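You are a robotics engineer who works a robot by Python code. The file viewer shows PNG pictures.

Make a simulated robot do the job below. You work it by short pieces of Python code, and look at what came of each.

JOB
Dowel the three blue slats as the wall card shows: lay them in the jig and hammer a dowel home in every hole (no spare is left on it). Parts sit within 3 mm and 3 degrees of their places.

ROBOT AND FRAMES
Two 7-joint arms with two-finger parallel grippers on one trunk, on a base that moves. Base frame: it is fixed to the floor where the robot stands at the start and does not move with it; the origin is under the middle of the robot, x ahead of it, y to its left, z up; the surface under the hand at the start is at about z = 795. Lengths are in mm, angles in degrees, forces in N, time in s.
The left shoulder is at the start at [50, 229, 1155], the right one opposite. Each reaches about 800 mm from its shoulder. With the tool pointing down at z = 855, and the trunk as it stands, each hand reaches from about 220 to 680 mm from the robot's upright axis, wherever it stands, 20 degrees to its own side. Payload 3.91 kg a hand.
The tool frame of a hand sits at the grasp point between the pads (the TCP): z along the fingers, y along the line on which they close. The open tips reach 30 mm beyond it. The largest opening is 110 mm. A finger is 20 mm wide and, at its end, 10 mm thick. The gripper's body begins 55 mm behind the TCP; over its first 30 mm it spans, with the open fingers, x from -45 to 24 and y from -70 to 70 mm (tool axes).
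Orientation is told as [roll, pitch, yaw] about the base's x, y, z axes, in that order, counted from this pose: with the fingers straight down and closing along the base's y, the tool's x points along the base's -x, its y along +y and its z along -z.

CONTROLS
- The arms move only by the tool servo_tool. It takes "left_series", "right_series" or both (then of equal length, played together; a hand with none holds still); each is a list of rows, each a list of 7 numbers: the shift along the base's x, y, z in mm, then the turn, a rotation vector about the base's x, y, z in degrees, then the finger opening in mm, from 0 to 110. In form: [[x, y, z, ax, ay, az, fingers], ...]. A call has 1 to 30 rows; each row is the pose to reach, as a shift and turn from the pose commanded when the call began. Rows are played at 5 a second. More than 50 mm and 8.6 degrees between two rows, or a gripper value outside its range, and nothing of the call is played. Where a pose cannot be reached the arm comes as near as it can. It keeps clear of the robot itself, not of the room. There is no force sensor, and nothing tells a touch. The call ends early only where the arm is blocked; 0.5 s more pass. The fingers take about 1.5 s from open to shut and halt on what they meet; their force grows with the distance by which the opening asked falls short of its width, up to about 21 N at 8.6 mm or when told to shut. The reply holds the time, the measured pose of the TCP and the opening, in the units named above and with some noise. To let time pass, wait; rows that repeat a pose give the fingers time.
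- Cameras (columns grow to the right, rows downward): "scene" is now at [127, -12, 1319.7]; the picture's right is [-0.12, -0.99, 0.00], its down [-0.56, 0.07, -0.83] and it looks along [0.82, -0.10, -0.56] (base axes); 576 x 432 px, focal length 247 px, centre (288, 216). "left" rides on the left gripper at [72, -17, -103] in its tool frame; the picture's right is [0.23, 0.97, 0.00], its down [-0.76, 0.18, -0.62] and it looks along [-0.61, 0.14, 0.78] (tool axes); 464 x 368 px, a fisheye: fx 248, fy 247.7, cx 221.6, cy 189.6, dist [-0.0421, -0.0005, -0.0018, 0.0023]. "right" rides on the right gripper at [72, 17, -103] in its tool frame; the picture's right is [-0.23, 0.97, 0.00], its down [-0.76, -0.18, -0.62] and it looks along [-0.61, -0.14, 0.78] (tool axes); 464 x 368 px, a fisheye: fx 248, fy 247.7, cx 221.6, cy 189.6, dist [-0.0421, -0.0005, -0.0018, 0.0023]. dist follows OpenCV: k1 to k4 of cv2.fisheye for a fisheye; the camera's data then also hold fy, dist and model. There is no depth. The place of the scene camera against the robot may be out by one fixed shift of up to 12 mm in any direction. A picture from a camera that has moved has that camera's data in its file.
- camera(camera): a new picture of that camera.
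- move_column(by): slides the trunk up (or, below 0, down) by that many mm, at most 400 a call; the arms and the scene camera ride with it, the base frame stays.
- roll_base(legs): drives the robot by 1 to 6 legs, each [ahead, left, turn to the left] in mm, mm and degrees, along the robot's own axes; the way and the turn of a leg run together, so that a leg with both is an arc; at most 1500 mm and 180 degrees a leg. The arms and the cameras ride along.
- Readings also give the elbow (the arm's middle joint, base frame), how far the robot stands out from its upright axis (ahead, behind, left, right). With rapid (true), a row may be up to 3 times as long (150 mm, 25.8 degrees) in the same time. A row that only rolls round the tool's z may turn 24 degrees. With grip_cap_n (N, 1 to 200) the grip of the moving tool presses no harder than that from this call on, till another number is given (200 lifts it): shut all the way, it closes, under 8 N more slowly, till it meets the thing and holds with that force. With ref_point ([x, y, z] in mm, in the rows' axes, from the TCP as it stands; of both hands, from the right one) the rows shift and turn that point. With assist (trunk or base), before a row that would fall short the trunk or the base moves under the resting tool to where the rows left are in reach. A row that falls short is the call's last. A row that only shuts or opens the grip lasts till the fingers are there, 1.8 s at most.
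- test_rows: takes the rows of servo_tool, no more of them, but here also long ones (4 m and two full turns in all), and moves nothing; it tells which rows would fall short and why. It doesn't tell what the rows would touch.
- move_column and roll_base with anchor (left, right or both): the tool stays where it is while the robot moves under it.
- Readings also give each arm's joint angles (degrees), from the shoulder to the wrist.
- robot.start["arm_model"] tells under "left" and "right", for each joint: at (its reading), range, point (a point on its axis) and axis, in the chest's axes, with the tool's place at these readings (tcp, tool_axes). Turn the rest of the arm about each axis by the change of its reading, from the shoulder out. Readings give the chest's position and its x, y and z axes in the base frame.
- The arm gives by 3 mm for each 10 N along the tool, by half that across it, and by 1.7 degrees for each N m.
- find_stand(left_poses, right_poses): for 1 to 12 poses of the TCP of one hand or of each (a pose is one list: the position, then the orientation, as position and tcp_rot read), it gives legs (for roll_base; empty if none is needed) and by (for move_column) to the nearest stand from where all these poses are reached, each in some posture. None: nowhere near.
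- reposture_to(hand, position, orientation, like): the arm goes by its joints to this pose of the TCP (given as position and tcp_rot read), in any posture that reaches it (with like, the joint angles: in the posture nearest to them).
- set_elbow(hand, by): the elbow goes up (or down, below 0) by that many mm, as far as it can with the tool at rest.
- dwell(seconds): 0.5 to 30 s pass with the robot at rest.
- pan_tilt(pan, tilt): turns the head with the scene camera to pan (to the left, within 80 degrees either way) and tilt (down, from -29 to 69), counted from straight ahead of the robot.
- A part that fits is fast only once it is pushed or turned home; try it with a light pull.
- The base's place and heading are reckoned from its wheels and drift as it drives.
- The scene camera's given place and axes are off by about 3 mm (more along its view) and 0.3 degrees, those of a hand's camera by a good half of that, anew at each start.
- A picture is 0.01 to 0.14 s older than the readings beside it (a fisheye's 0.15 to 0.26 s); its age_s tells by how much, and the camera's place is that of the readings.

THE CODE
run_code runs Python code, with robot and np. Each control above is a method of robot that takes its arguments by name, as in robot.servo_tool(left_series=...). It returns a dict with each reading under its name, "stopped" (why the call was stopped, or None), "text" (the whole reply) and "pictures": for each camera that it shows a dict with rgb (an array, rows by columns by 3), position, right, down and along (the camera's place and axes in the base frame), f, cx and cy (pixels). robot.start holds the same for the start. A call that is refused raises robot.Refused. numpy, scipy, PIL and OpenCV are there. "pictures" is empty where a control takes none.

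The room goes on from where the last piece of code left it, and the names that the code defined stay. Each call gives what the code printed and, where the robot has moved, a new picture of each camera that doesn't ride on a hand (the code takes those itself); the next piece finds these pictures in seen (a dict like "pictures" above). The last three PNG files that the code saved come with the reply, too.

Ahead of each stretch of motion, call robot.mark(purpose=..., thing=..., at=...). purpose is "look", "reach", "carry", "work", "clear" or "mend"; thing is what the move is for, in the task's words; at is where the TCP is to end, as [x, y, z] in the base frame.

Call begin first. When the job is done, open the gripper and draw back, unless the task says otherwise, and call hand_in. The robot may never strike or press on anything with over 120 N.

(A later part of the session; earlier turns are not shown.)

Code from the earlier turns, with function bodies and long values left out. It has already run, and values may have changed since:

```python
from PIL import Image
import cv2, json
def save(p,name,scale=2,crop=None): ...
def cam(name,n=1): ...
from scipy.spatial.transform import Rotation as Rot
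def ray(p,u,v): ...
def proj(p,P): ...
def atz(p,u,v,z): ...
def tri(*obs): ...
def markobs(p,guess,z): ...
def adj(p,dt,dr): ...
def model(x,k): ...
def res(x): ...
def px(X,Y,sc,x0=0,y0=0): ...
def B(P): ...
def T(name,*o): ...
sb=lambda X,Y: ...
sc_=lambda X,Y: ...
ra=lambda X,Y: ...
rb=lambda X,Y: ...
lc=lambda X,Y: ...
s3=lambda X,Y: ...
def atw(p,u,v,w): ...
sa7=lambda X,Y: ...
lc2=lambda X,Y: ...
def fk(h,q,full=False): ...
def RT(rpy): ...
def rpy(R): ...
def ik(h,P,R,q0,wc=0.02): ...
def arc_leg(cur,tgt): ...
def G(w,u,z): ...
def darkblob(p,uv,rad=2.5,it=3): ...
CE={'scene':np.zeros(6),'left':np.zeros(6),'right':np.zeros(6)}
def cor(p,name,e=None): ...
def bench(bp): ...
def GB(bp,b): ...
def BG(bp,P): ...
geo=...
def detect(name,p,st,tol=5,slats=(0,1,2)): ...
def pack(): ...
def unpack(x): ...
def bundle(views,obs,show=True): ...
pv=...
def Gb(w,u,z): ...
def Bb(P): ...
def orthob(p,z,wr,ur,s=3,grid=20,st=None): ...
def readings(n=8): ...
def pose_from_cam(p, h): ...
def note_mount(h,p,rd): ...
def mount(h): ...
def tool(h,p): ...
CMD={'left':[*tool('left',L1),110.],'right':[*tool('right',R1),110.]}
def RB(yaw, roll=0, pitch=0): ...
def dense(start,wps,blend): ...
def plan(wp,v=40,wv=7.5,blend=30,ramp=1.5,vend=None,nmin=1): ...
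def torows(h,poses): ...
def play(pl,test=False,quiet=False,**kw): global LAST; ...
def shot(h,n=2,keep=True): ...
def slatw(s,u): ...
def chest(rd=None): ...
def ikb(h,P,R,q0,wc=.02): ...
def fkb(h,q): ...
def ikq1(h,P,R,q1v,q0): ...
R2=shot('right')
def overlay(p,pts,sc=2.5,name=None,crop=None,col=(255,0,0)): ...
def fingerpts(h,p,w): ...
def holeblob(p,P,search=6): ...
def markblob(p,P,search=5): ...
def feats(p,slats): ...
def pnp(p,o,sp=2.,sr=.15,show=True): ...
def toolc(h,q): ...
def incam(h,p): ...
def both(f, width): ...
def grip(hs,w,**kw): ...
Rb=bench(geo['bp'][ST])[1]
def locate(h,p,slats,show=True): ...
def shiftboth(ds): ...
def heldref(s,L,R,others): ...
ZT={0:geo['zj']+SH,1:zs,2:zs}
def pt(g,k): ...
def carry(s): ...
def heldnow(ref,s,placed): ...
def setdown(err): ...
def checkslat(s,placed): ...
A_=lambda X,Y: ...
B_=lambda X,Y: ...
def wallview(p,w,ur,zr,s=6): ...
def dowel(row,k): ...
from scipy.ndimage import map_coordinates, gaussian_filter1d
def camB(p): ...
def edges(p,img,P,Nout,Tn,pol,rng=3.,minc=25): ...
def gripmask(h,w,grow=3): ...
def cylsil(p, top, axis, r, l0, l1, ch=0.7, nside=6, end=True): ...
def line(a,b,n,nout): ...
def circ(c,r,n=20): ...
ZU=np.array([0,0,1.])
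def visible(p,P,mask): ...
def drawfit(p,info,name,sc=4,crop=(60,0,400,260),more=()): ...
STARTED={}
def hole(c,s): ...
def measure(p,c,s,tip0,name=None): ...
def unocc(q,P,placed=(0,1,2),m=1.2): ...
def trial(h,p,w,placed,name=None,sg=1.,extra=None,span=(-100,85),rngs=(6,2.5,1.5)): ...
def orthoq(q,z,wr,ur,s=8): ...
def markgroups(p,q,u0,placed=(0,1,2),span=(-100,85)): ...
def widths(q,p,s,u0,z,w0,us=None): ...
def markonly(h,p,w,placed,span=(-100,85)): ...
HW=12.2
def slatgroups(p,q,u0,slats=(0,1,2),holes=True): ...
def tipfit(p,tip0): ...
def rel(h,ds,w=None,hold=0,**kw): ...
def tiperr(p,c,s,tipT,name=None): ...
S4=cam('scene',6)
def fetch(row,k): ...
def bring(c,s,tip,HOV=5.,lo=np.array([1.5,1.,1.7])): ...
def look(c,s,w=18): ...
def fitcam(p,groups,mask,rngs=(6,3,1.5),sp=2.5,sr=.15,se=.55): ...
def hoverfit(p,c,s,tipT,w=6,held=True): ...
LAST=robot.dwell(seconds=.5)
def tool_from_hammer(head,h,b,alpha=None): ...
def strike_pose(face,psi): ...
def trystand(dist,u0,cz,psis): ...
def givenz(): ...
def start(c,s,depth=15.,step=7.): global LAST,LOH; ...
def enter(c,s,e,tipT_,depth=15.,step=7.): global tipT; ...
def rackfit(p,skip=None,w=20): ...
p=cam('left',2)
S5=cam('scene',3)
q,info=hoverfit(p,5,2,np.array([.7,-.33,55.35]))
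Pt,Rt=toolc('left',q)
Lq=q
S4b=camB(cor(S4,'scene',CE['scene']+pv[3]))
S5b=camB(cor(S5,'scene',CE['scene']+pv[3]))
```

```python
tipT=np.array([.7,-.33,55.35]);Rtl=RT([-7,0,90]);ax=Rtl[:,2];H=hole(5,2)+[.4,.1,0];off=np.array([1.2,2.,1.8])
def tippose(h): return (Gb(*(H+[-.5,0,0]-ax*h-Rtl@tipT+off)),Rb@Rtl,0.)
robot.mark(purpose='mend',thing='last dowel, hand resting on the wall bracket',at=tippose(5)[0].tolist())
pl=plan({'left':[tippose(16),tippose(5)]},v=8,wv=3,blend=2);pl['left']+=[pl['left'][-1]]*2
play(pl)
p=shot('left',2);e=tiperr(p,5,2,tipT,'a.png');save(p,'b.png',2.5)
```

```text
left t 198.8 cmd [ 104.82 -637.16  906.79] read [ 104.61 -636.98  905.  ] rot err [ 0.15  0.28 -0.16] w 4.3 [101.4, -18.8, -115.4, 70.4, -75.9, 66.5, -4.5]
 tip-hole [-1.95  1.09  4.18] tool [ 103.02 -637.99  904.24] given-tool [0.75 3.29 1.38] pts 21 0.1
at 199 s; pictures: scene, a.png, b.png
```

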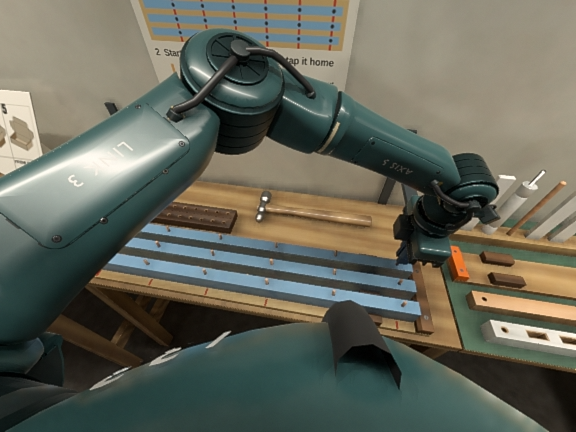

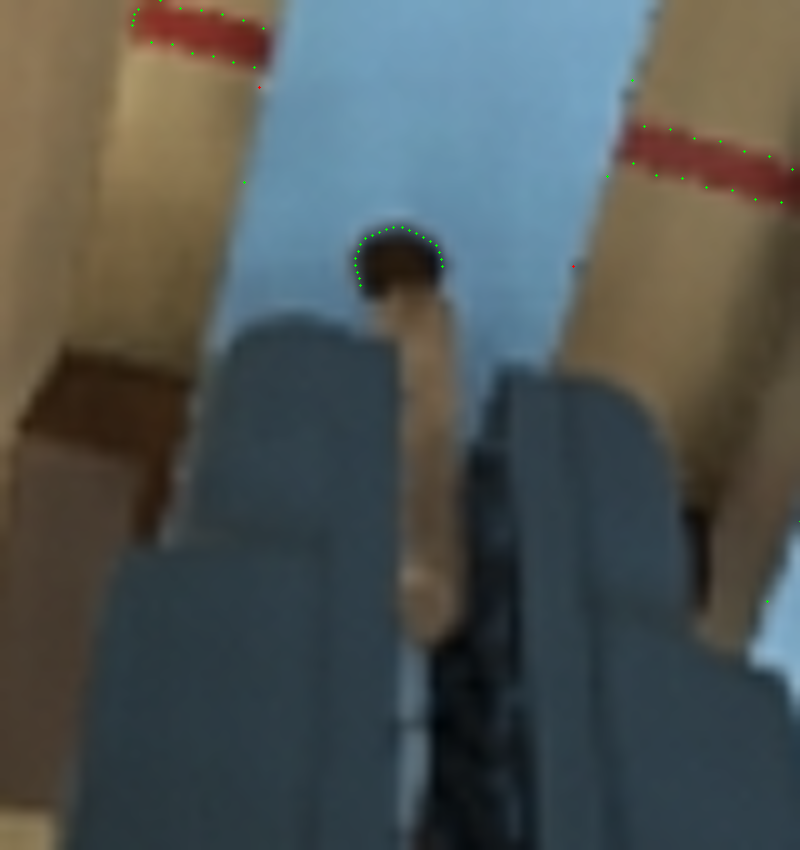

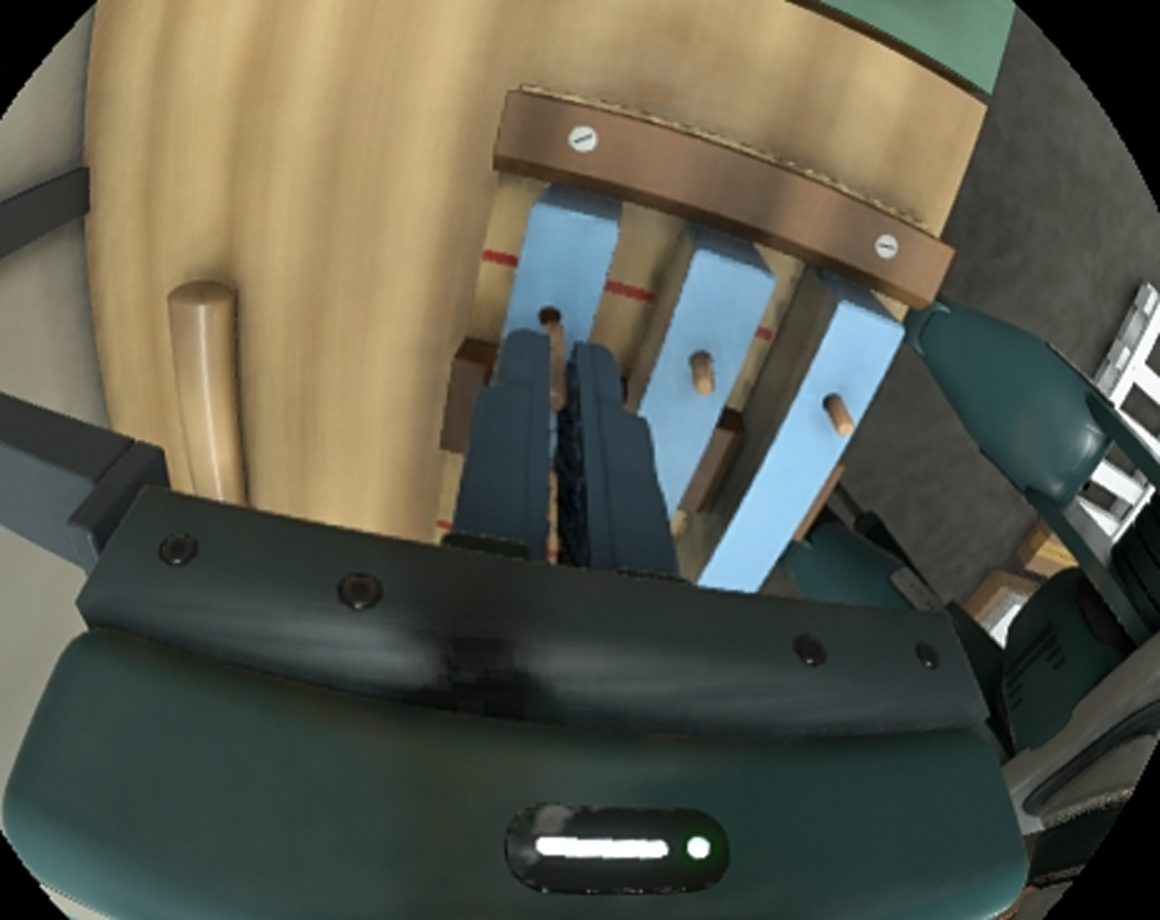

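```python
robot.mark(purpose='work',thing='dowel',at=(CMD['left'][0]-[0,0,12]).tolist())
rel('left',[(1.4,-.95,-2.2),(1.6,-.95,-6.2),(2.1,-.95,-12.2)],hold=2);STARTED[(5,2)]=1
p=shot('left',2);e=tiperr(p,5,2,tipT,'a.png')
if e[2]<-5.5:
    robot.mark(purpose='clear',thing='dowel',at=(CMD['left'][0]+[0,0,40]).tolist())
    grip(('left',),20);Image.fromarray(look(5,2,20)).save('b.png')
```

```text
left t 200.0 cmd [ 106.92 -638.11  894.59] read [ 107.2  -637.84  893.1 ] rot err [ 0.15  0.28 -0.16] w 4.3 [97.4, -18.3, -113.7, 69.1, -80.4, 68.0, -4.3]
 tip-hole [ 0.57  0.65 -8.11] tool [ 105.48 -638.62  891.95] given-tool [-0.16  2.69  0.15] pts None 0.1
left t 200.8 cmd [ 106.92 -638.11  894.59] read [ 107.18 -637.75  893.3 ] rot err [-0.   -0.   -0.16] w 19.8 [97.6, -18.4, -113.8, 69.3, -80.6, 67.9, -4.0]
tool [ 105.74 -638.73  893.08] {('s', 0): array([-0.2,  0. ]), ('s', 1): array([-0.16, -0.  ]), ('s', 2): array([ 0.59, -0.  ])}
at 201 s; pictures: scene, a.png, b.png
```

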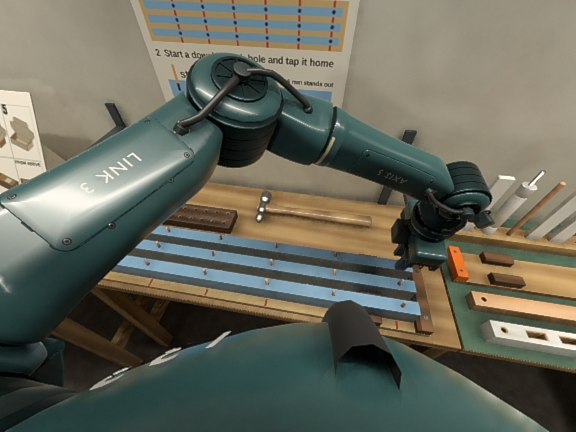

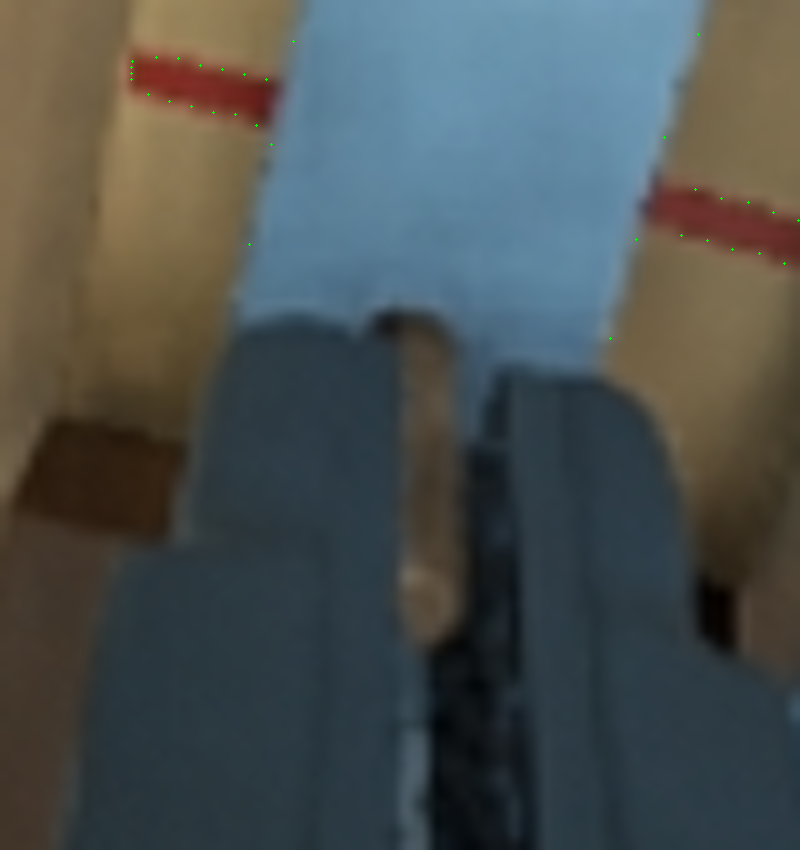

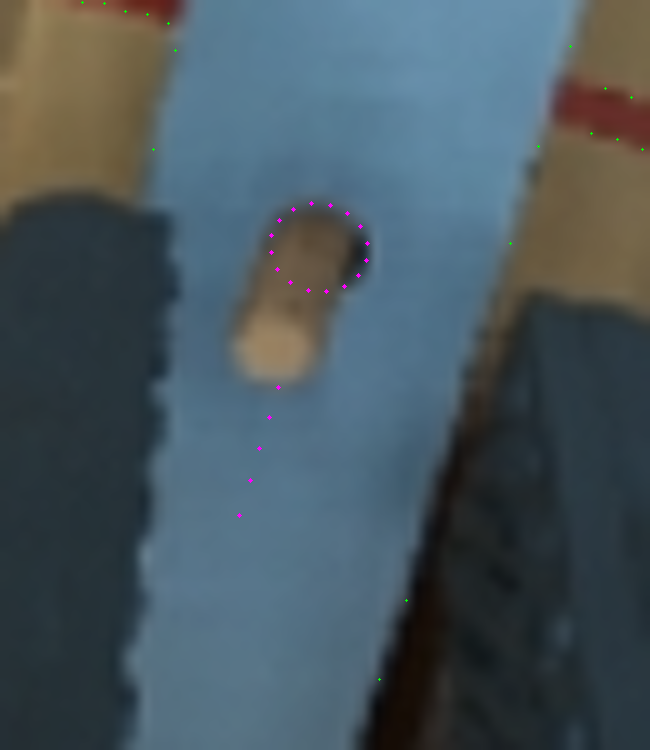

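```python
c0=Bb(CMD['left'][0]);park=np.array([95,-70,1070.])
robot.mark(purpose='clear',thing='dowels',at=Gb(*park).tolist())
pl=plan({'left':[(Gb(*(c0-ax*45+[-3,0,0])),Rb@Rtl,20),(Gb(85,-480,1000),RB(90),20),(Gb(*park),RB(90),20)]},v=46,blend=[20,80],ramp=2)
play(pl)
S6=cam('scene',5);save(S6,'a.png',4,(20,170,450,340))
cur=np.array(LAST['robot x, y, heading']);print('robot in bench',Bb(np.r_[cur[:2],0]),cur[2]-geo['bp'][1][2])
tg=Gb(-385,-220,0);leg=arc_leg(cur,[tg[0],tg[1],cur[2]]);print(leg)
hp=tool_from_hammer([260,-309,808],[1,0,0],[0,-1,0])
robot.mark(purpose='reach',thing='hammer',at=Gb(*hp[0]).tolist())
before={h:(np.array(LAST[h+'_position']),RT(LAST[h+'_tcp_rot'])) for h in CMD};ch0=chest()
LAST=robot.roll_base(legs=[leg]);print(LAST['text'])
```

```text
left t 204.4 cmd [  95.  -70. 1070.] read [  95.4   -68.64 1069.7 ] rot err [-0.33 -0.15  0.04] w 19.8 [126.2, 76.4, -112.6, 104.7, -78.7, 100.0, -62.0]
robot in bench [-303.91 -469.56    0.  ] -0.5628941366864506
[-83.53989759610843, 248.75395123431085, 0.0]
time_s: 207.4
left_position: [506.4, 211.5, 1069.0]
left_tcp_rot: [-0.2, 0.2, 80.0]
left_width: 19.8
left_joint angles: [126.2, 76.4, -112.5, 104.8, -78.7, 100.0, -61.9]
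left_elbow: [263.8, 375.9, 1201.9]
right_position: [269.1, -593.0, 1000.6]
right_tcp_rot: [0.1, 0.1, -99.9]
right_width: 45.4
right_joint angles: [111.5, 97.1, -102.6, 122.8, -87.4, 98.5, -64.4]
right_elbow: [-25.0, -653.0, 1143.1]
trunk travel left (down, up): [-375.0, 128.0]
robot x, y, heading: [42.0, -114.0, -10.4]
stands out: [454.0, 295.0, 589.0, 599.0]
chest position: [41.5, -116.7, 1155.3]
chest axes: [[0.9835, -0.1808, -0.0001], [0.1808, 0.9835, -0.0002], [0.0001, 0.0001, 1.0]]
head pan, tilt: [10.1, 48.1]
at 207 s; pictures: scene, a.png
```

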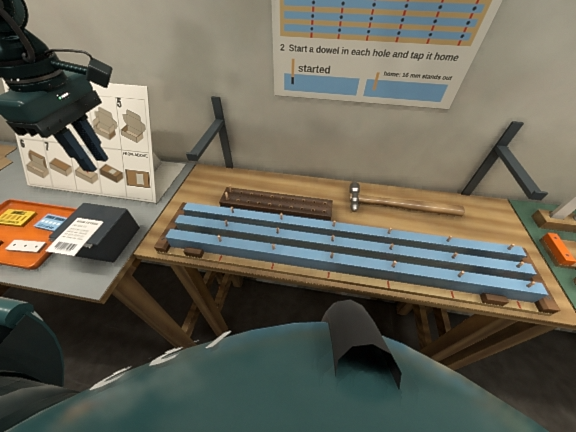

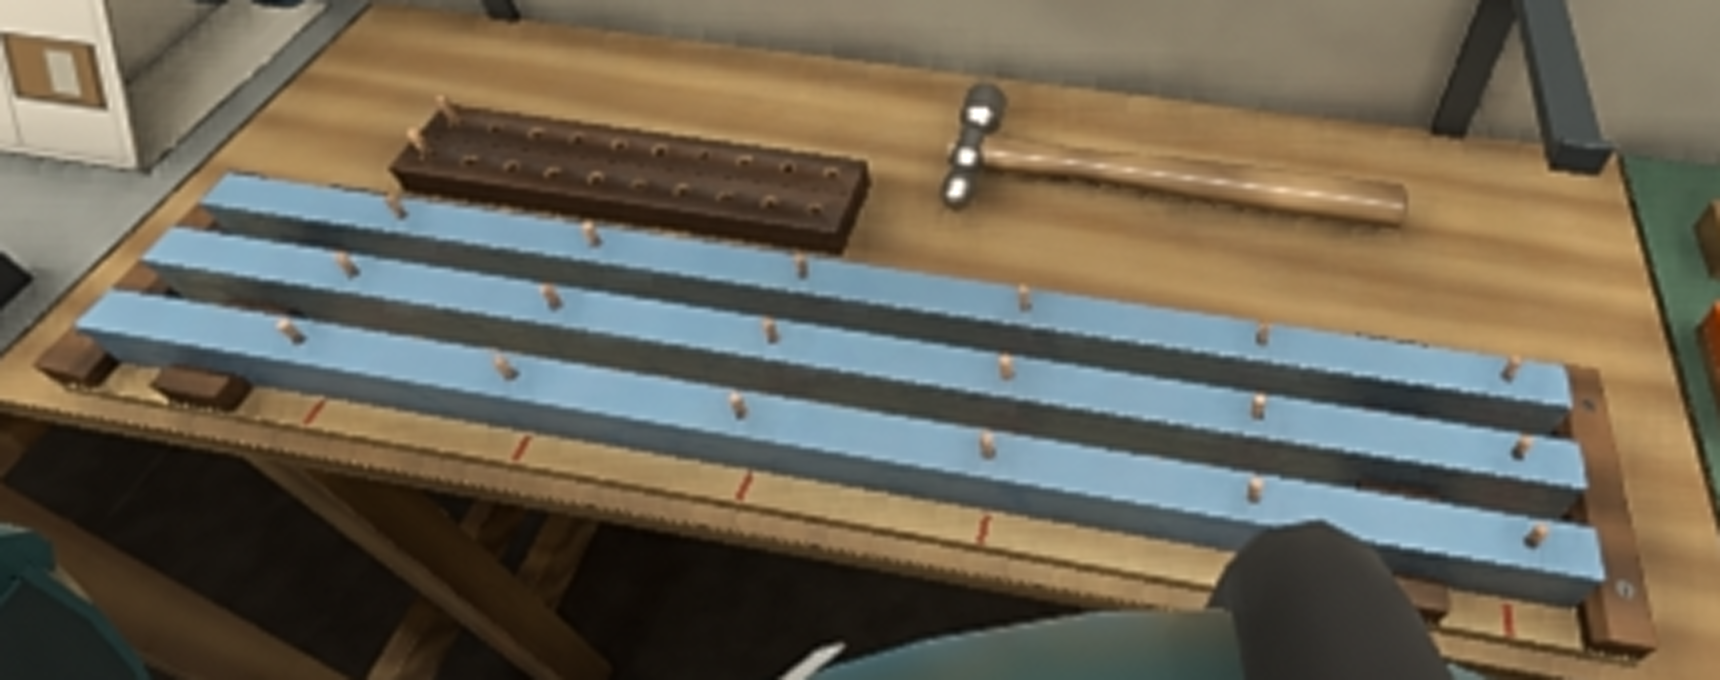

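```python
S7=cam('scene',5);L10=cam('left',2);R10=cam('right',2)
def scenefit(p,q0,rngs=(5,2.5,1.5)):
    Bc=p['rgb'][...,2].astype(float);Gc=p['rgb'][...,1].astype(float)
    def groups(q):
        G_=[]
        for s in range(3):
            for e_ in(-1,1): G_.append((('s',s),Bc,1,*line([slatw(s,120)+e_*HW,120,ZT[s]],[slatw(s,-665)+e_*HW,-665,ZT[s]],50,[e_,0,0]),[.2,0,.02]))
            for u,sg in((128,1),(-672,-1)): G_.append((('e',s),Bc,1,*line([slatw(s,u)-9,u+geo['sl'][s][1],ZT[s]],[slatw(s,u)+9,u+geo['sl'][s][1],ZT[s]],8,[0,sg,0]),[0,.3,0]))
        for c in range(5):
            for e_ in(-1,1): G_.append((('m',c),Gc,-1,*line([-5,-geo['cols'][c]+e_*2,geo['zj']],[5,-geo['cols'][c]+e_*2,geo['zj']],6,[0,e_,0]),[.05,.05,.02]))
        return G_
    return fitcam(q0,groups,np.zeros((368,464),bool),rngs=rngs,sp=np.array([10,10,1.]),sr=np.array([.1,.1,1.]))
_edges=edges
def edges(p,img,P,Nout,Tn,pol,rng=3.,minc=25):
    uv=proj(p,P);t=proj(p,P+.1*Tn)-uv;t/=np.linalg.norm(t,axis=1)[:,None]+1e-12
    n=np.c_[-t[:,1],t[:,0]];o=proj(p,P+.1*Nout)-uv;n*=np.where((n*o).sum(1)<0,-1,1)[:,None]
    s=np.arange(-rng-2,rng+2.01,.125);X=uv[:,None]+s[None,:,None]*n[:,None]
    pr=map_coordinates(img,[X[...,1],X[...,0]],order=1,mode='nearest')
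    g=-pol*gaussian_filter1d(pr,5,axis=1,order=1)*8
    m=np.abs(s)<=rng;i=np.argmax(np.where(m,g,-1e9),1);ii=np.arange(len(P))
    a,b,c=g[ii,i-1],g[ii,i],g[ii,i+1];off=s[i]+.125*np.clip(.5*(a-c)/(a-2*b+c-1e-9),-1,1)
    H_,W_=img.shape;ok=(b*2>minc)&(np.abs(s[i])<rng-.1)&(uv[:,0]>4)&(uv[:,0]<W_-5)&(uv[:,1]>3)&(uv[:,1]<H_-8)
    if p.get('model')=='fisheye': ok&=np.hypot(uv[:,0]-222,uv[:,1]-190)<245
    return uv+off[:,None]*n,n,ok
qa,ia=scenefit(S6,camB(cor(S6,'scene',CE['scene']+pv[3])));print('A',ia['x'],ia['med'],ia['n'])
qb,ib=scenefit(S7,camB(cor(S7,'scene',CE['scene']+pv[3])));print('B',ib['x'],ib['med'],ib['n'])
drawfit(S7,ib,'a.png',4,(140,170,576,340));save(L10,'b.png',2);save(R10,'c.png',2)
```

```text
A [-0.29 -0.06 -0.44  0.03  0.03 -0.02] 0.10114101237868298 394
B [-1.05  2.73 -0.45  0.01  0.05 -0.  ] 0.09856573070150365 404
at 207 s; pictures: a.png, b.png, c.png
```

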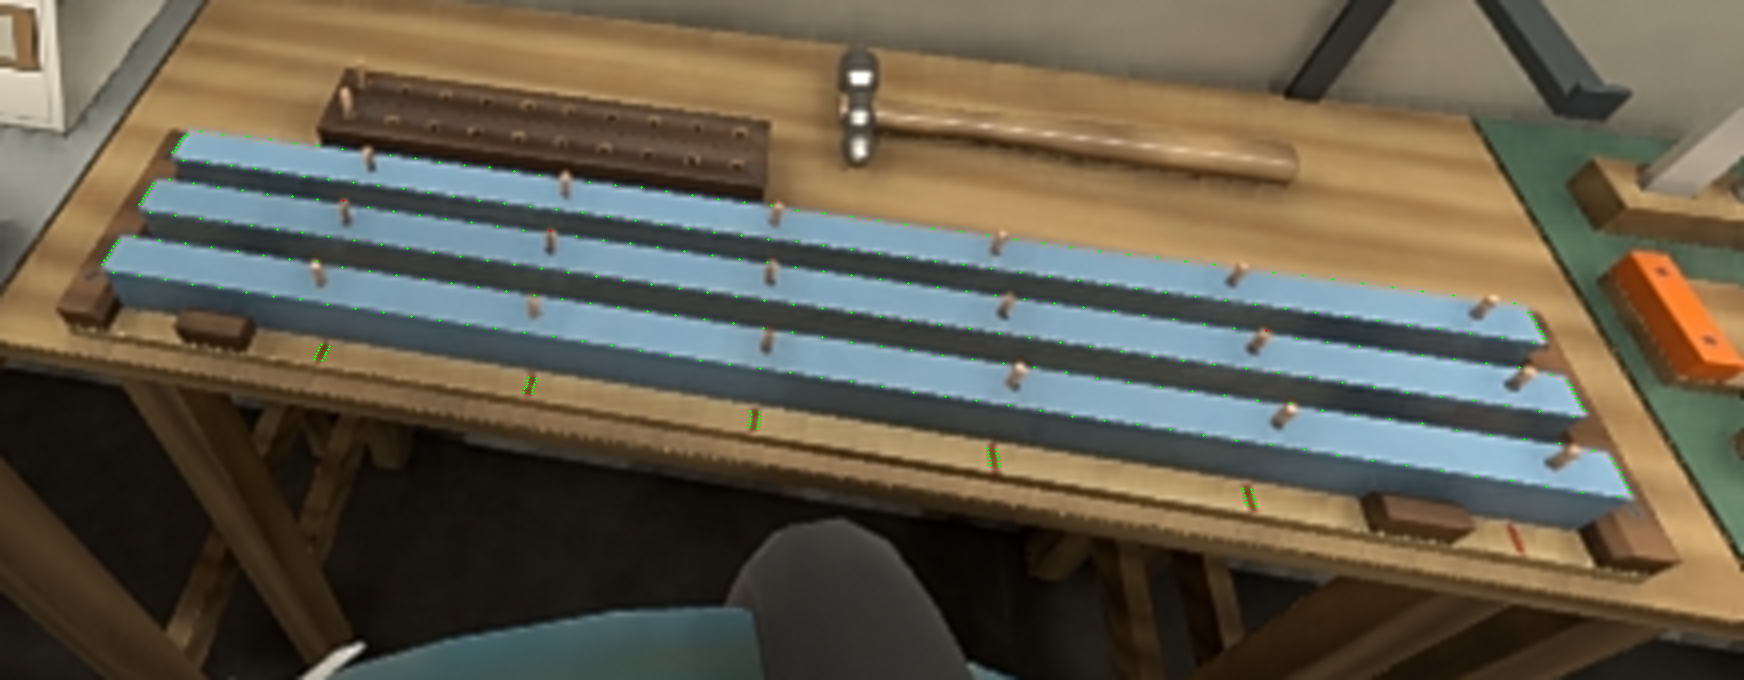

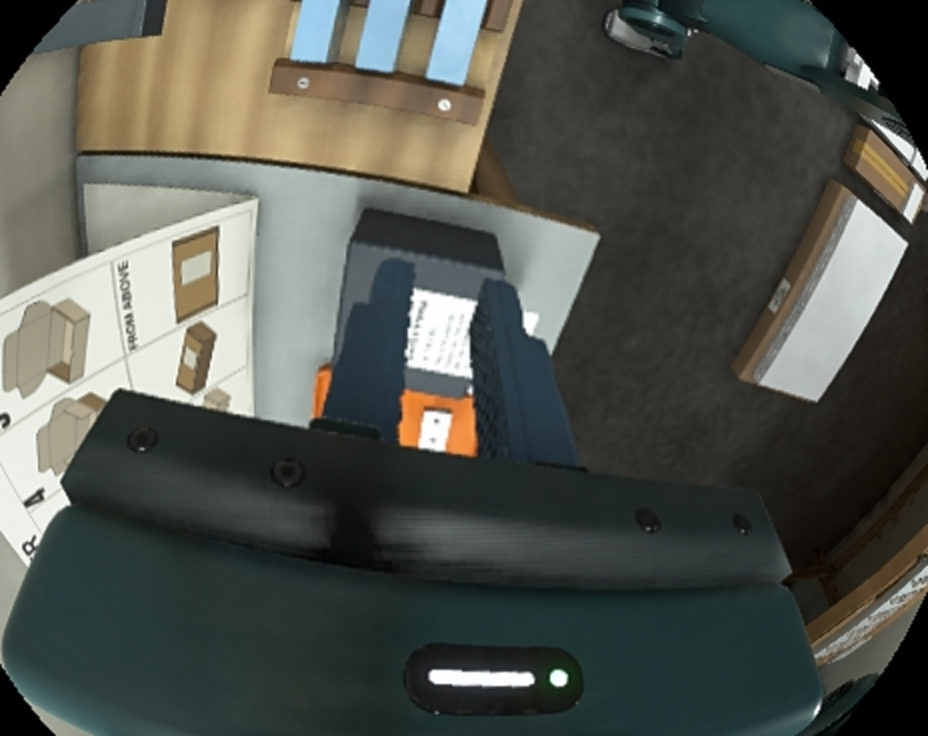

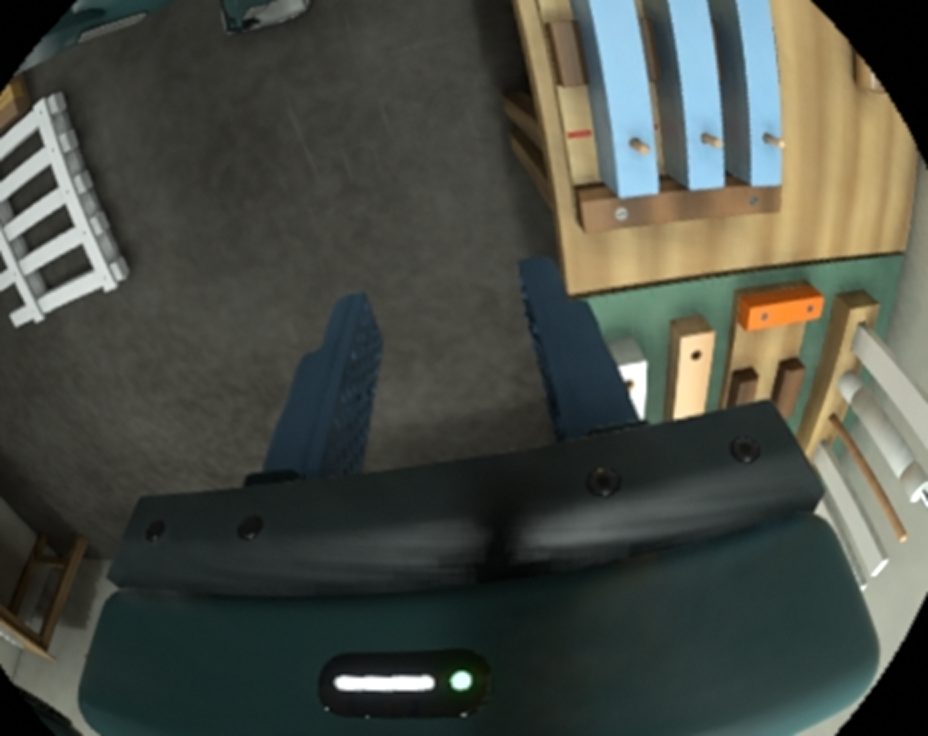

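```python
dx=(ib['x']-ia['x'])[:3];dx[2]=0;bp=geo['bp'][1].copy();bp[:2]-=(Rb@dx)[:2];geo['bp'].append(bp);ST=2;Rb=bench(bp)[1]
Rz=Rot.from_euler('z',-.05,degrees=True).as_matrix()
for h in CMD:
    CMD[h]=[np.array(LAST[h+'_position'])+[0,0,.3],Rz@CMD[h][1],CMD[h][2]]
    print(h,Bb(CMD[h][0]),toolc(h,camB(cor(L10 if h=='left' else R10,h)))[0])
def WP(P,R,w): return (Gb(*P),Rb@R,w)
Pg_,Rg_=tool_from_hammer([260,-309,808],[1,0,0],[0,-1,0]);zt=Rg_[:,2]
pl=plan({'right':[WP(Pg_-zt*130+[-25,-25,0],Rg_,46),WP(Pg_-zt*42,Rg_,46)]},v=46,blend=70,ramp=2);pl['right']+=[pl['right'][-1]]*2
play({'right':pl['right']+[WP(Pg_,Rg_,46)]},test=True)
play(pl)
R11=shot('right',3);save(R11,'a.png',3)
```

```text
left [  11.66  184.68 1069.3 ] [  11.47  183.93 1068.62]
right [ -83.25 -648.7  1000.9 ] [ -82.27 -646.52 1001.61]
every row is in reach
right t 210.6 cmd [ 246.28 -349.    867.44] read [ 244.4  -347.54  865.4 ] rot err [ 0.08 -0.12 -0.16] w 45.4 [85.5, 14.9, -104.1, 53.8, -93.3, 65.0, -48.7]
at 211 s; pictures: scene, a.png
```

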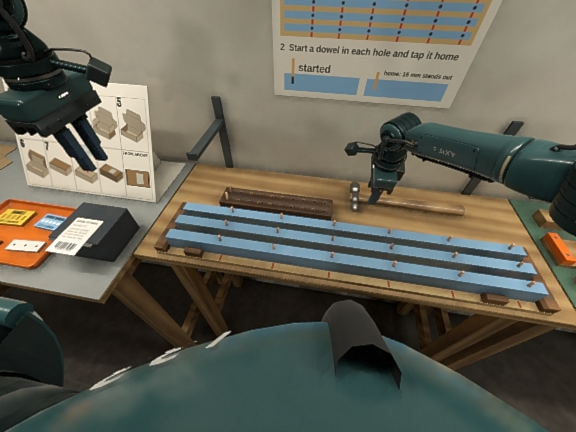

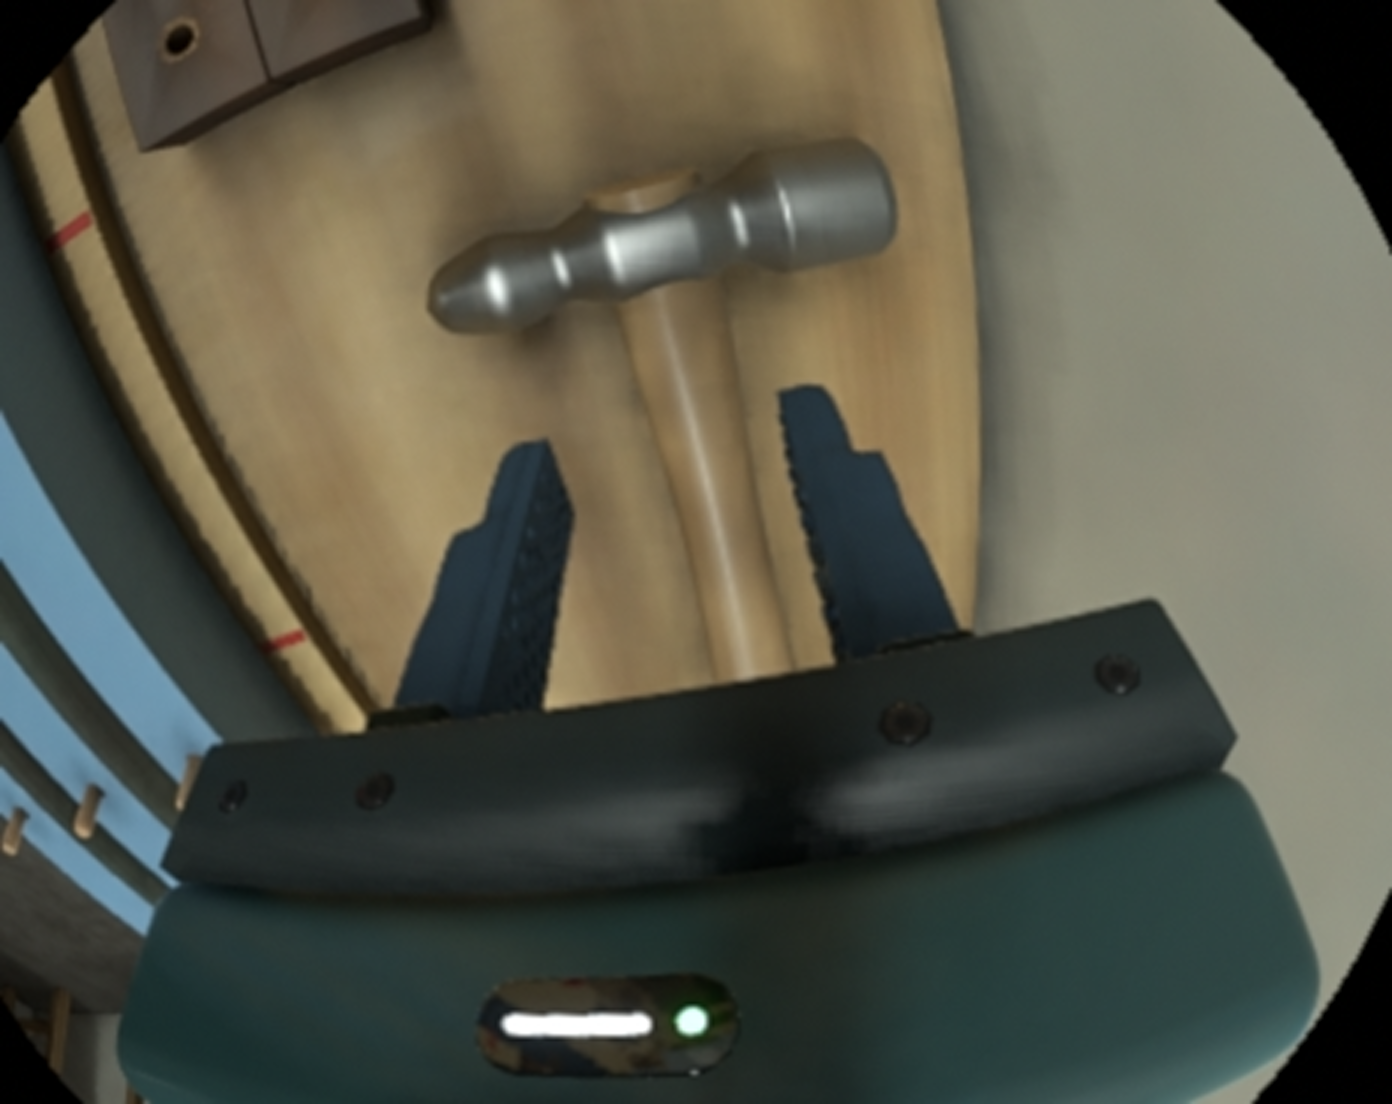

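```python
def rfit(p,w,extra=()):
    pb=adj(camB(cor(p,'right')),np.array([-1.,0,0]),[0,0,0]);u0=toolc('right',pb)[0][1];Rc_=p['rgb'][...,0].astype(float)
    def groups(q):
        G_=[];Bc=p['rgb'][...,2].astype(float)
        for s in range(3):
            for e_ in(-1,1):G_.append((('s',s),Bc,1,*line([slatw(s,u0-120)+e_*HW,max(u0-150,-665),ZT[s]],[slatw(s,u0+110)+e_*HW,min(u0+150,120),ZT[s]],30,[e_,0,0]),[.25,0,.02]))
        return G_+markgroups(p,q,u0,span=(-150,150))+list(extra)
    return fitcam(pb,groups,gripmask('right',w),rngs=(6,2.5,1.5),sp=1.3)
q,info=rfit(R11,46);R11q=q;print(toolc('right',q)[0],rpy(toolc('right',q)[1]),info['x'],info['cnt'],info['med'])
def gridq(q,z,wr,ur,s=6,g=10):
    im=orthoq(q,z,wr,ur,s)
    for w in range(int(np.ceil(wr[0]/g))*g,int(wr[1])+1,g):
        r_=int(round((wr[1]-w)*s));cv2.putText(im,str(w),(2,r_+4),0,.4,(255,255,0),1)
        for u in range(int(np.ceil(ur[0]/g))*g,int(ur[1])+1,g):
            c=int(round((ur[1]-u)*s));cv2.drawMarker(im,(c,r_),(0,255,0),0,5,1)
            if w==int(np.ceil(wr[0]/g))*g and u%20==0: cv2.putText(im,str(u),(c-14,12),0,.4,(255,255,0),1)
    return im
Image.fromarray(gridq(q,808,(195,335),(-440,-280),8)).save('a.png')
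# two-view points: head highlight-free features
S7q=qb.copy();S7q['position']=qb['position']
print('ball tip',tri((q,*px(429,305,3)),(qb,*px(857,160,4,140,170))))
print('rack corner bottom',tri((q,*px(152,150,3)),(qb,*px(765,190,4,140,170))))
save(S7,'b.png',20,(340,175,385,220))
for z in(790,794,798): print(z,'bench back edge',atz(q,*px(975,350,3),z),atz(qb,*px(1000,73,4,140,170),z))
```

```text
[ 243.64 -346.73  864.43] [ 13.23   0.13 -90.05] [-1.93  0.08 -1.28  0.07 -0.    0.01] {('m', 2, 3): 11, ('m', 3, 3): 14, ('s', 1): 9, ('s', 2): 13} 0.09255022238425271
ball tip (array([ 211.09, -308.56,  806.85]), [0.1, 0.1])
rack corner bottom (array([ 166.24, -246.82,  813.18]), [0.2, 0.2])
790 bench back edge [ 353.93 -368.06  790.  ] [ 342.5  -422.53  790.  ]
794 bench back edge [ 351.29 -365.98  794.  ] [ 337.59 -420.82  794.  ]
798 bench back edge [ 348.66 -363.9   798.  ] [ 332.69 -419.11  798.  ]
at 211 s; pictures: a.png, b.png
```

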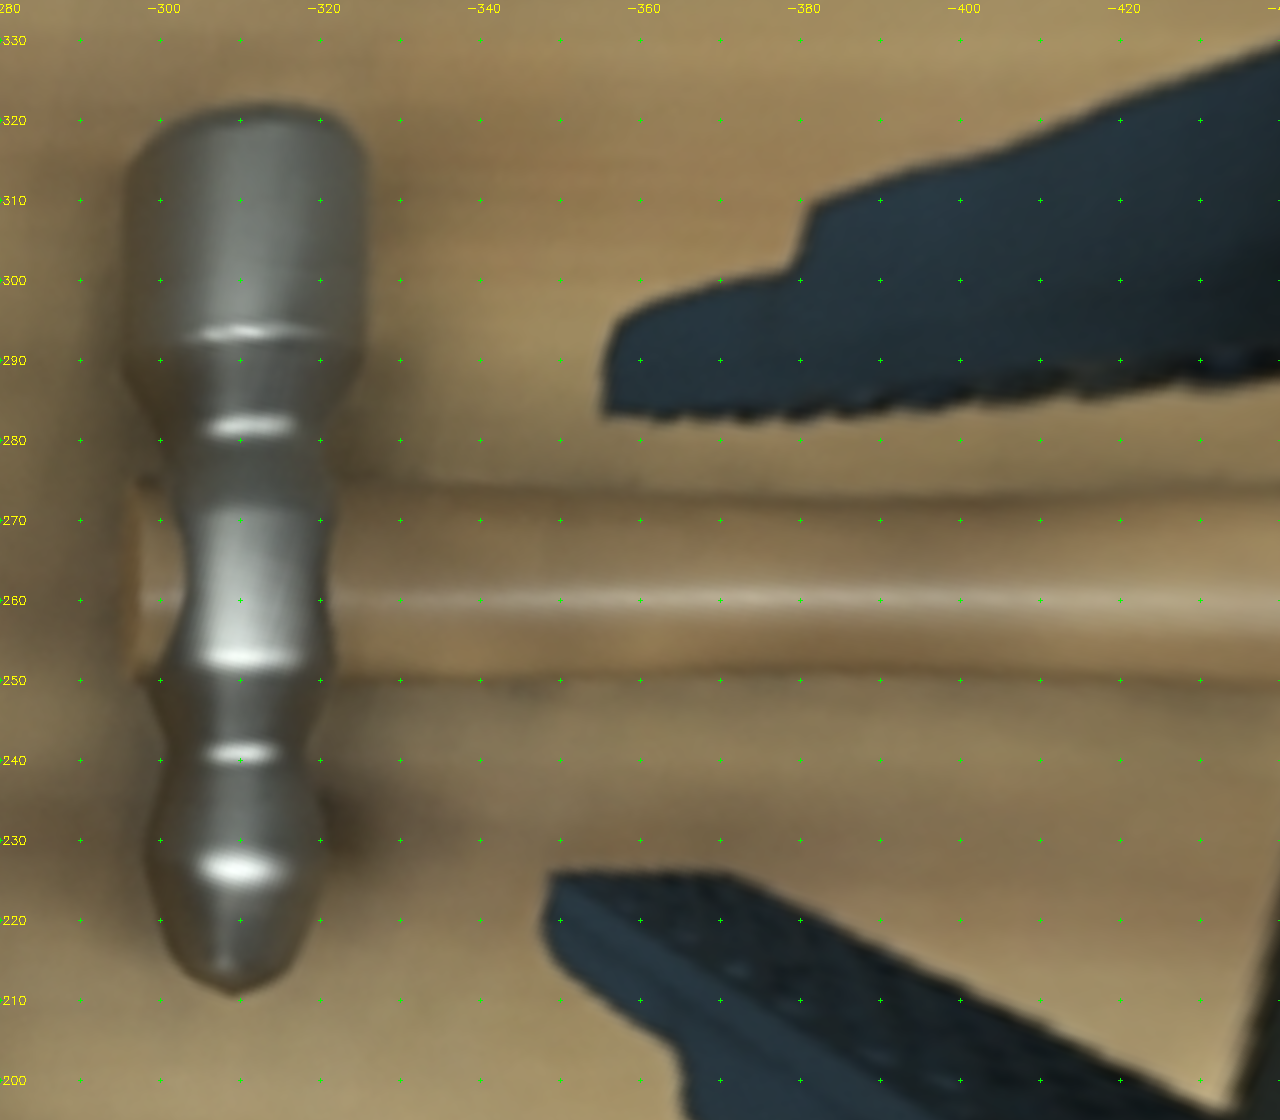

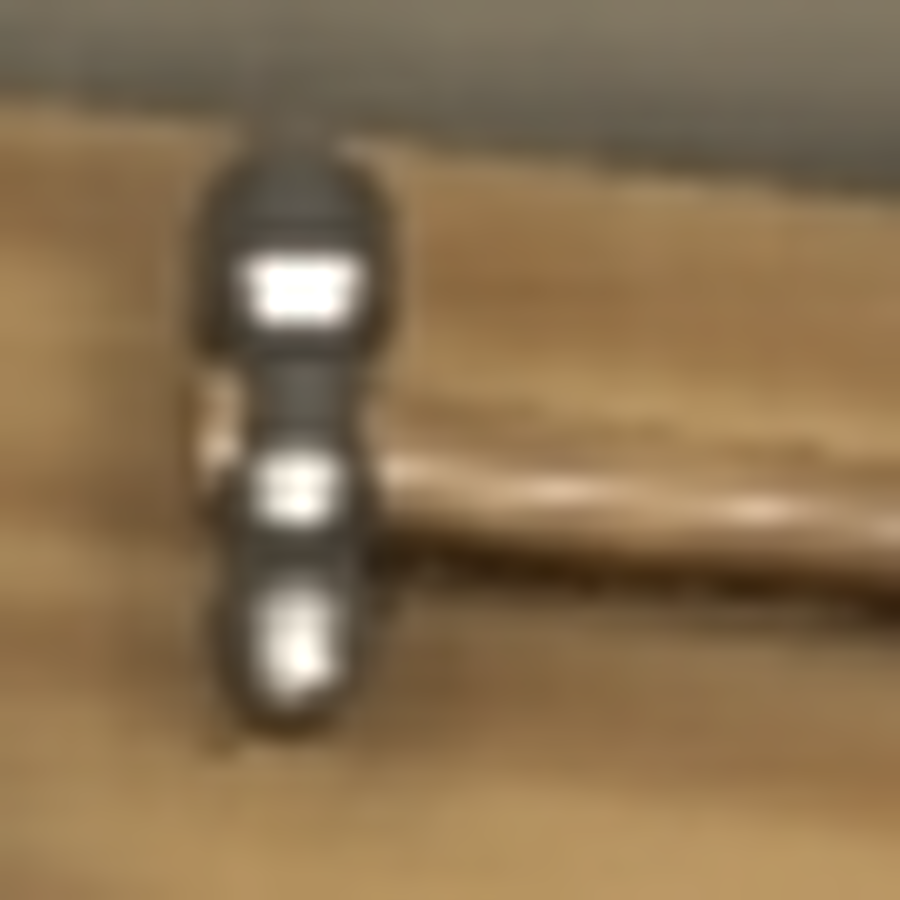

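```python
ALPHA=10.;DEP=21.3;FL=56.;HEAD0=np.array([262.3,-310,808.]);RO=np.array([2.6,-2.3,3.])
Pg_,Rg_=tool_from_hammer(HEAD0,[1,0,0],[0,-1,0]);zt=Rg_[:,2]
pl=plan({'right':[WP(Pg_+RO-zt*18,Rg_,38),WP(Pg_+RO,Rg_,34)]},v=16,blend=8,ramp=1.5);play(pl)
grip(('right',),0)
R12=shot('right',3);save(R12,'a.png',3);q,info=rfit(R12,23);R12q=q;print(toolc('right',q)[0],rpy(toolc('right',q)[1]),info['x'],Pg_)
```

```text
right t 211.8 cmd [ 261.2  -352.3   831.98] read [ 259.34 -351.73  831.1 ] rot err [ 0.06 -0.21 -0.06] w 34.4 [80.4, 7.6, -102.4, 36.4, -89.8, 65.4, -59.6]
right t 212.3 cmd [ 261.2  -352.3   831.98] read [ 259.13 -351.66  831.  ] rot err [ 0.06 -0.21 -0.06] w 24.5 [80.4, 7.6, -102.5, 36.5, -89.8, 65.4, -59.6]
[ 259.57 -349.91  830.81] [ 10.14   0.14 -89.91] [ 0.74  0.69 -1.22  0.05 -0.05 -0.  ] [ 258.6  -350.    828.98]
at 212 s; pictures: scene, a.png
```

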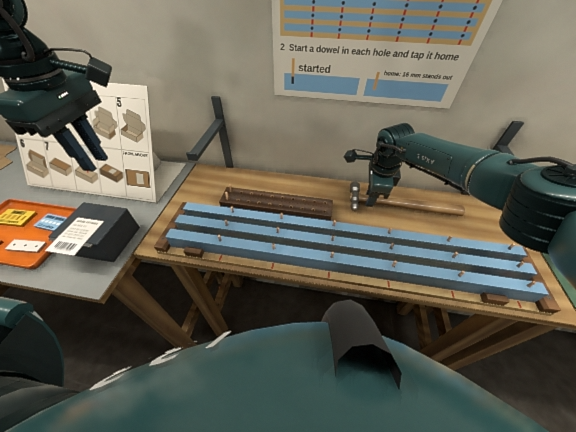

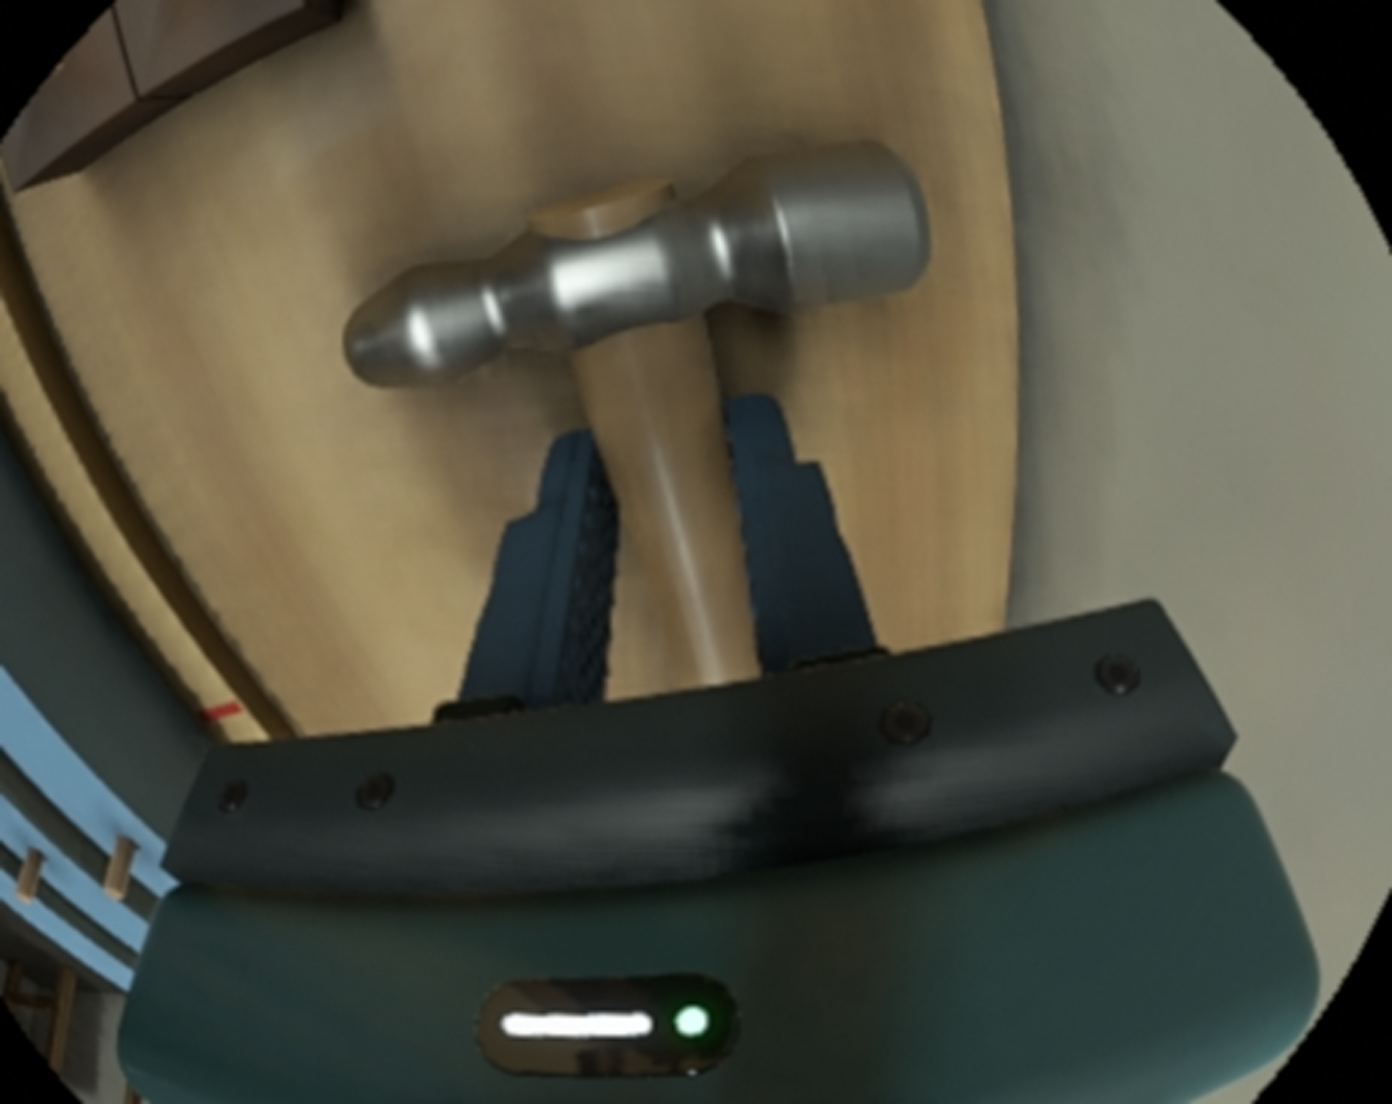

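```python
Pt,Rt=toolc('right',R12q);HT=Rt.T@(HEAD0+[.6,0,0]-Pt);hT=Rt.T@np.array([1.,0,0]);bT=Rt.T@np.array([0,-1.,0]);print(HT,hT,bT)
RHT=np.c_[hT,bT,np.cross(hT,bT)]
def hampose(head,gam,rho):
    g=np.radians(gam);r_=np.radians(rho);b=np.array([np.cos(g),np.sin(g),0]);h0=np.cross(ZU,b);h=h0*np.cos(r_)-ZU*np.sin(r_)
    R=np.c_[h,b,np.cross(h,b)]@RHT.T;return np.array(head,float)-R@HT,R
from scipy.interpolate import PchipInterpolator
def hampath(keys,n=24,off=np.zeros(3)):
    K=np.array(keys,float);t=np.r_[0,np.cumsum(np.maximum(np.linalg.norm(np.diff(K[:,:3],axis=0),axis=1)/40,np.hypot(*np.diff(K[:,3:],axis=0).T)/7.5))];f=PchipInterpolator(t,K)
    return [f(x) for x in np.linspace(0,t[-1],n+1)[1:]]
RO=Bb(CMD['right'][0])-Pt;print(RO)
top00=hole(0,0)+[0,0,16]
keys=[[*(HEAD0+[.6,0,0]),-90,0],[255,-310,870,-90,0],[200,-290,950,-135,8],[165,-235,985,-178,45],[105,-110,990,-203,78],[top00[0],top00[1],top00[2]+FL+45,-215,90]]
path=hampath(keys);q=np.array(LAST['right_joint angles']);np.set_printoptions(precision=0)
wps=[]
for k in path:
    P,R=hampose(k[:3],k[3],k[4]);wps.append(WP(P+RO,R,0))
    q,e=ikb('right',wps[-1][0],wps[-1][1],q,wc=.15);b=np.array([np.cos(np.radians(k[3])),np.sin(np.radians(k[3])),0])
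    print(k,q,round(e,1),'butt',k[:3]+295*b+[385,220,0])
np.set_printoptions(precision=2)
plH=plan({'right':wps},v=40,wv=7.5,blend=0,ramp=2);print(len(plH['right']));play(plH,test=True)
```

```text
[39.85 -0.7  23.15] [-0.    0.98  0.18] [-1. -0. -0.]
[ 1.63 -2.39  1.16]
[ 258. -310.  853.  -90.    0.] [ 84.  12. -98.  45. -93.  71. -56.] 0.0 butt [ 643. -385.  853.]
[ 252. -310.  880.  -91.    0.] [ 86.  14. -96.  50. -95.  74. -53.] 0.0 butt [ 634. -385.  880.]
[ 243. -308.  898.  -95.    1.] [ 88.  16. -96.  55. -95.  77. -46.] 0.0 butt [ 603. -382.  898.]
[ 233. -305.  914. -102.    2.] [ 90.  17. -97.  60. -93.  79. -35.] 0.0 butt [ 555. -373.  914.]
[ 223. -302.  927. -112.    3.] [ 93.  18. -98.  63. -91.  82. -23.] 0.0 butt [ 498. -355.  927.]
[ 213. -297.  937. -122.    5.] [  95.   18. -100.   66.  -87.   83.  -11.] 0.0 butt [ 442. -328.  937.]
[ 204. -293.  946. -131.    7.] [  97.   18. -101.   68.  -84.   84.   -1.] 0.0 butt [ 396. -296.  946.]
[ 197. -288.  953. -138.    9.] [  98.   18. -102.   69.  -80.   84.    7.] 0.0 butt [ 364. -266.  953.]
[ 192. -283.  960. -144.   12.] [  99.   18. -102.   69.  -77.   84.   13.] 0.0 butt [ 338. -236.  960.]
[ 188. -277.  966. -150.   17.] [  99.   19. -101.   69.  -73.   83.   18.] 0.0 butt [ 317. -204.  966.]
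[ 184. -271.  971. -156.   22.] [  99.   20. -100.   70.  -70.   82.   23.] 0.0 butt [ 299. -171.  971.]
[ 180. -264.  976. -162.   27.] [ 97.  22. -97.  72. -67.  79.  29.] 0.0 butt [ 285. -136.  976.]
[ 176. -256.  980. -167.   33.] [ 95.  25. -95.  75. -66.  75.  34.] 0.0 butt [ 273. -101.  980.]
[ 171. -246.  983. -173.   39.] [ 93.  28. -92.  79. -66.  71.  40.] 0.0 butt [264. -64. 983.]
[ 165. -236.  985. -178.   45.] [ 90.  30. -89.  84. -67.  65.  46.] 0.0 butt [256. -27. 985.]
[ 158. -221.  986. -183.   51.] [ 87.  32. -87.  89. -70.  58.  53.] 0.0 butt [248.  13. 986.]
[ 149. -201.  988. -188.   57.] [ 84.  33. -85.  95. -74.  49.  61.] 0.0 butt [242.  58. 988.]
[ 139. -178.  989. -192.   64.] [ 80.  33. -85. 100. -83.  39.  71.] 0.0 butt [235. 105. 989.]
[ 126. -151.  990. -197.   70.] [  76.   32.  -83.  105. -100.   32.   88.] 0.0 butt [229. 154. 990.]
[ 113. -124.  990. -201.   76.] [  65.   27.  -75.  108. -122.   34.  102.] 0.0 butt [222. 202. 990.]
[  97.  -96.  989. -205.   80.] [  50.   19.  -64.  111. -139.   42.  105.] 0.0 butt [214. 248. 989.]
[  75.  -67.  983. -209.   84.] [  33.    7.  -55.  112. -153.   48.   98.] 0.0 butt [201. 294. 983.]
[  50.  -34.  974. -212.   87.] [   8.  -14.  -43.  110. -164.   51.   73.] 0.5 butt [184. 342. 974.]
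[  21.    0.  962. -215.   90.] [  -5.  -23.  -43.  106. -164.   42.   56.] 11.4 butt [165. 389. 962.]
27
every row is in reach
at 212 s; pictures: scene
```

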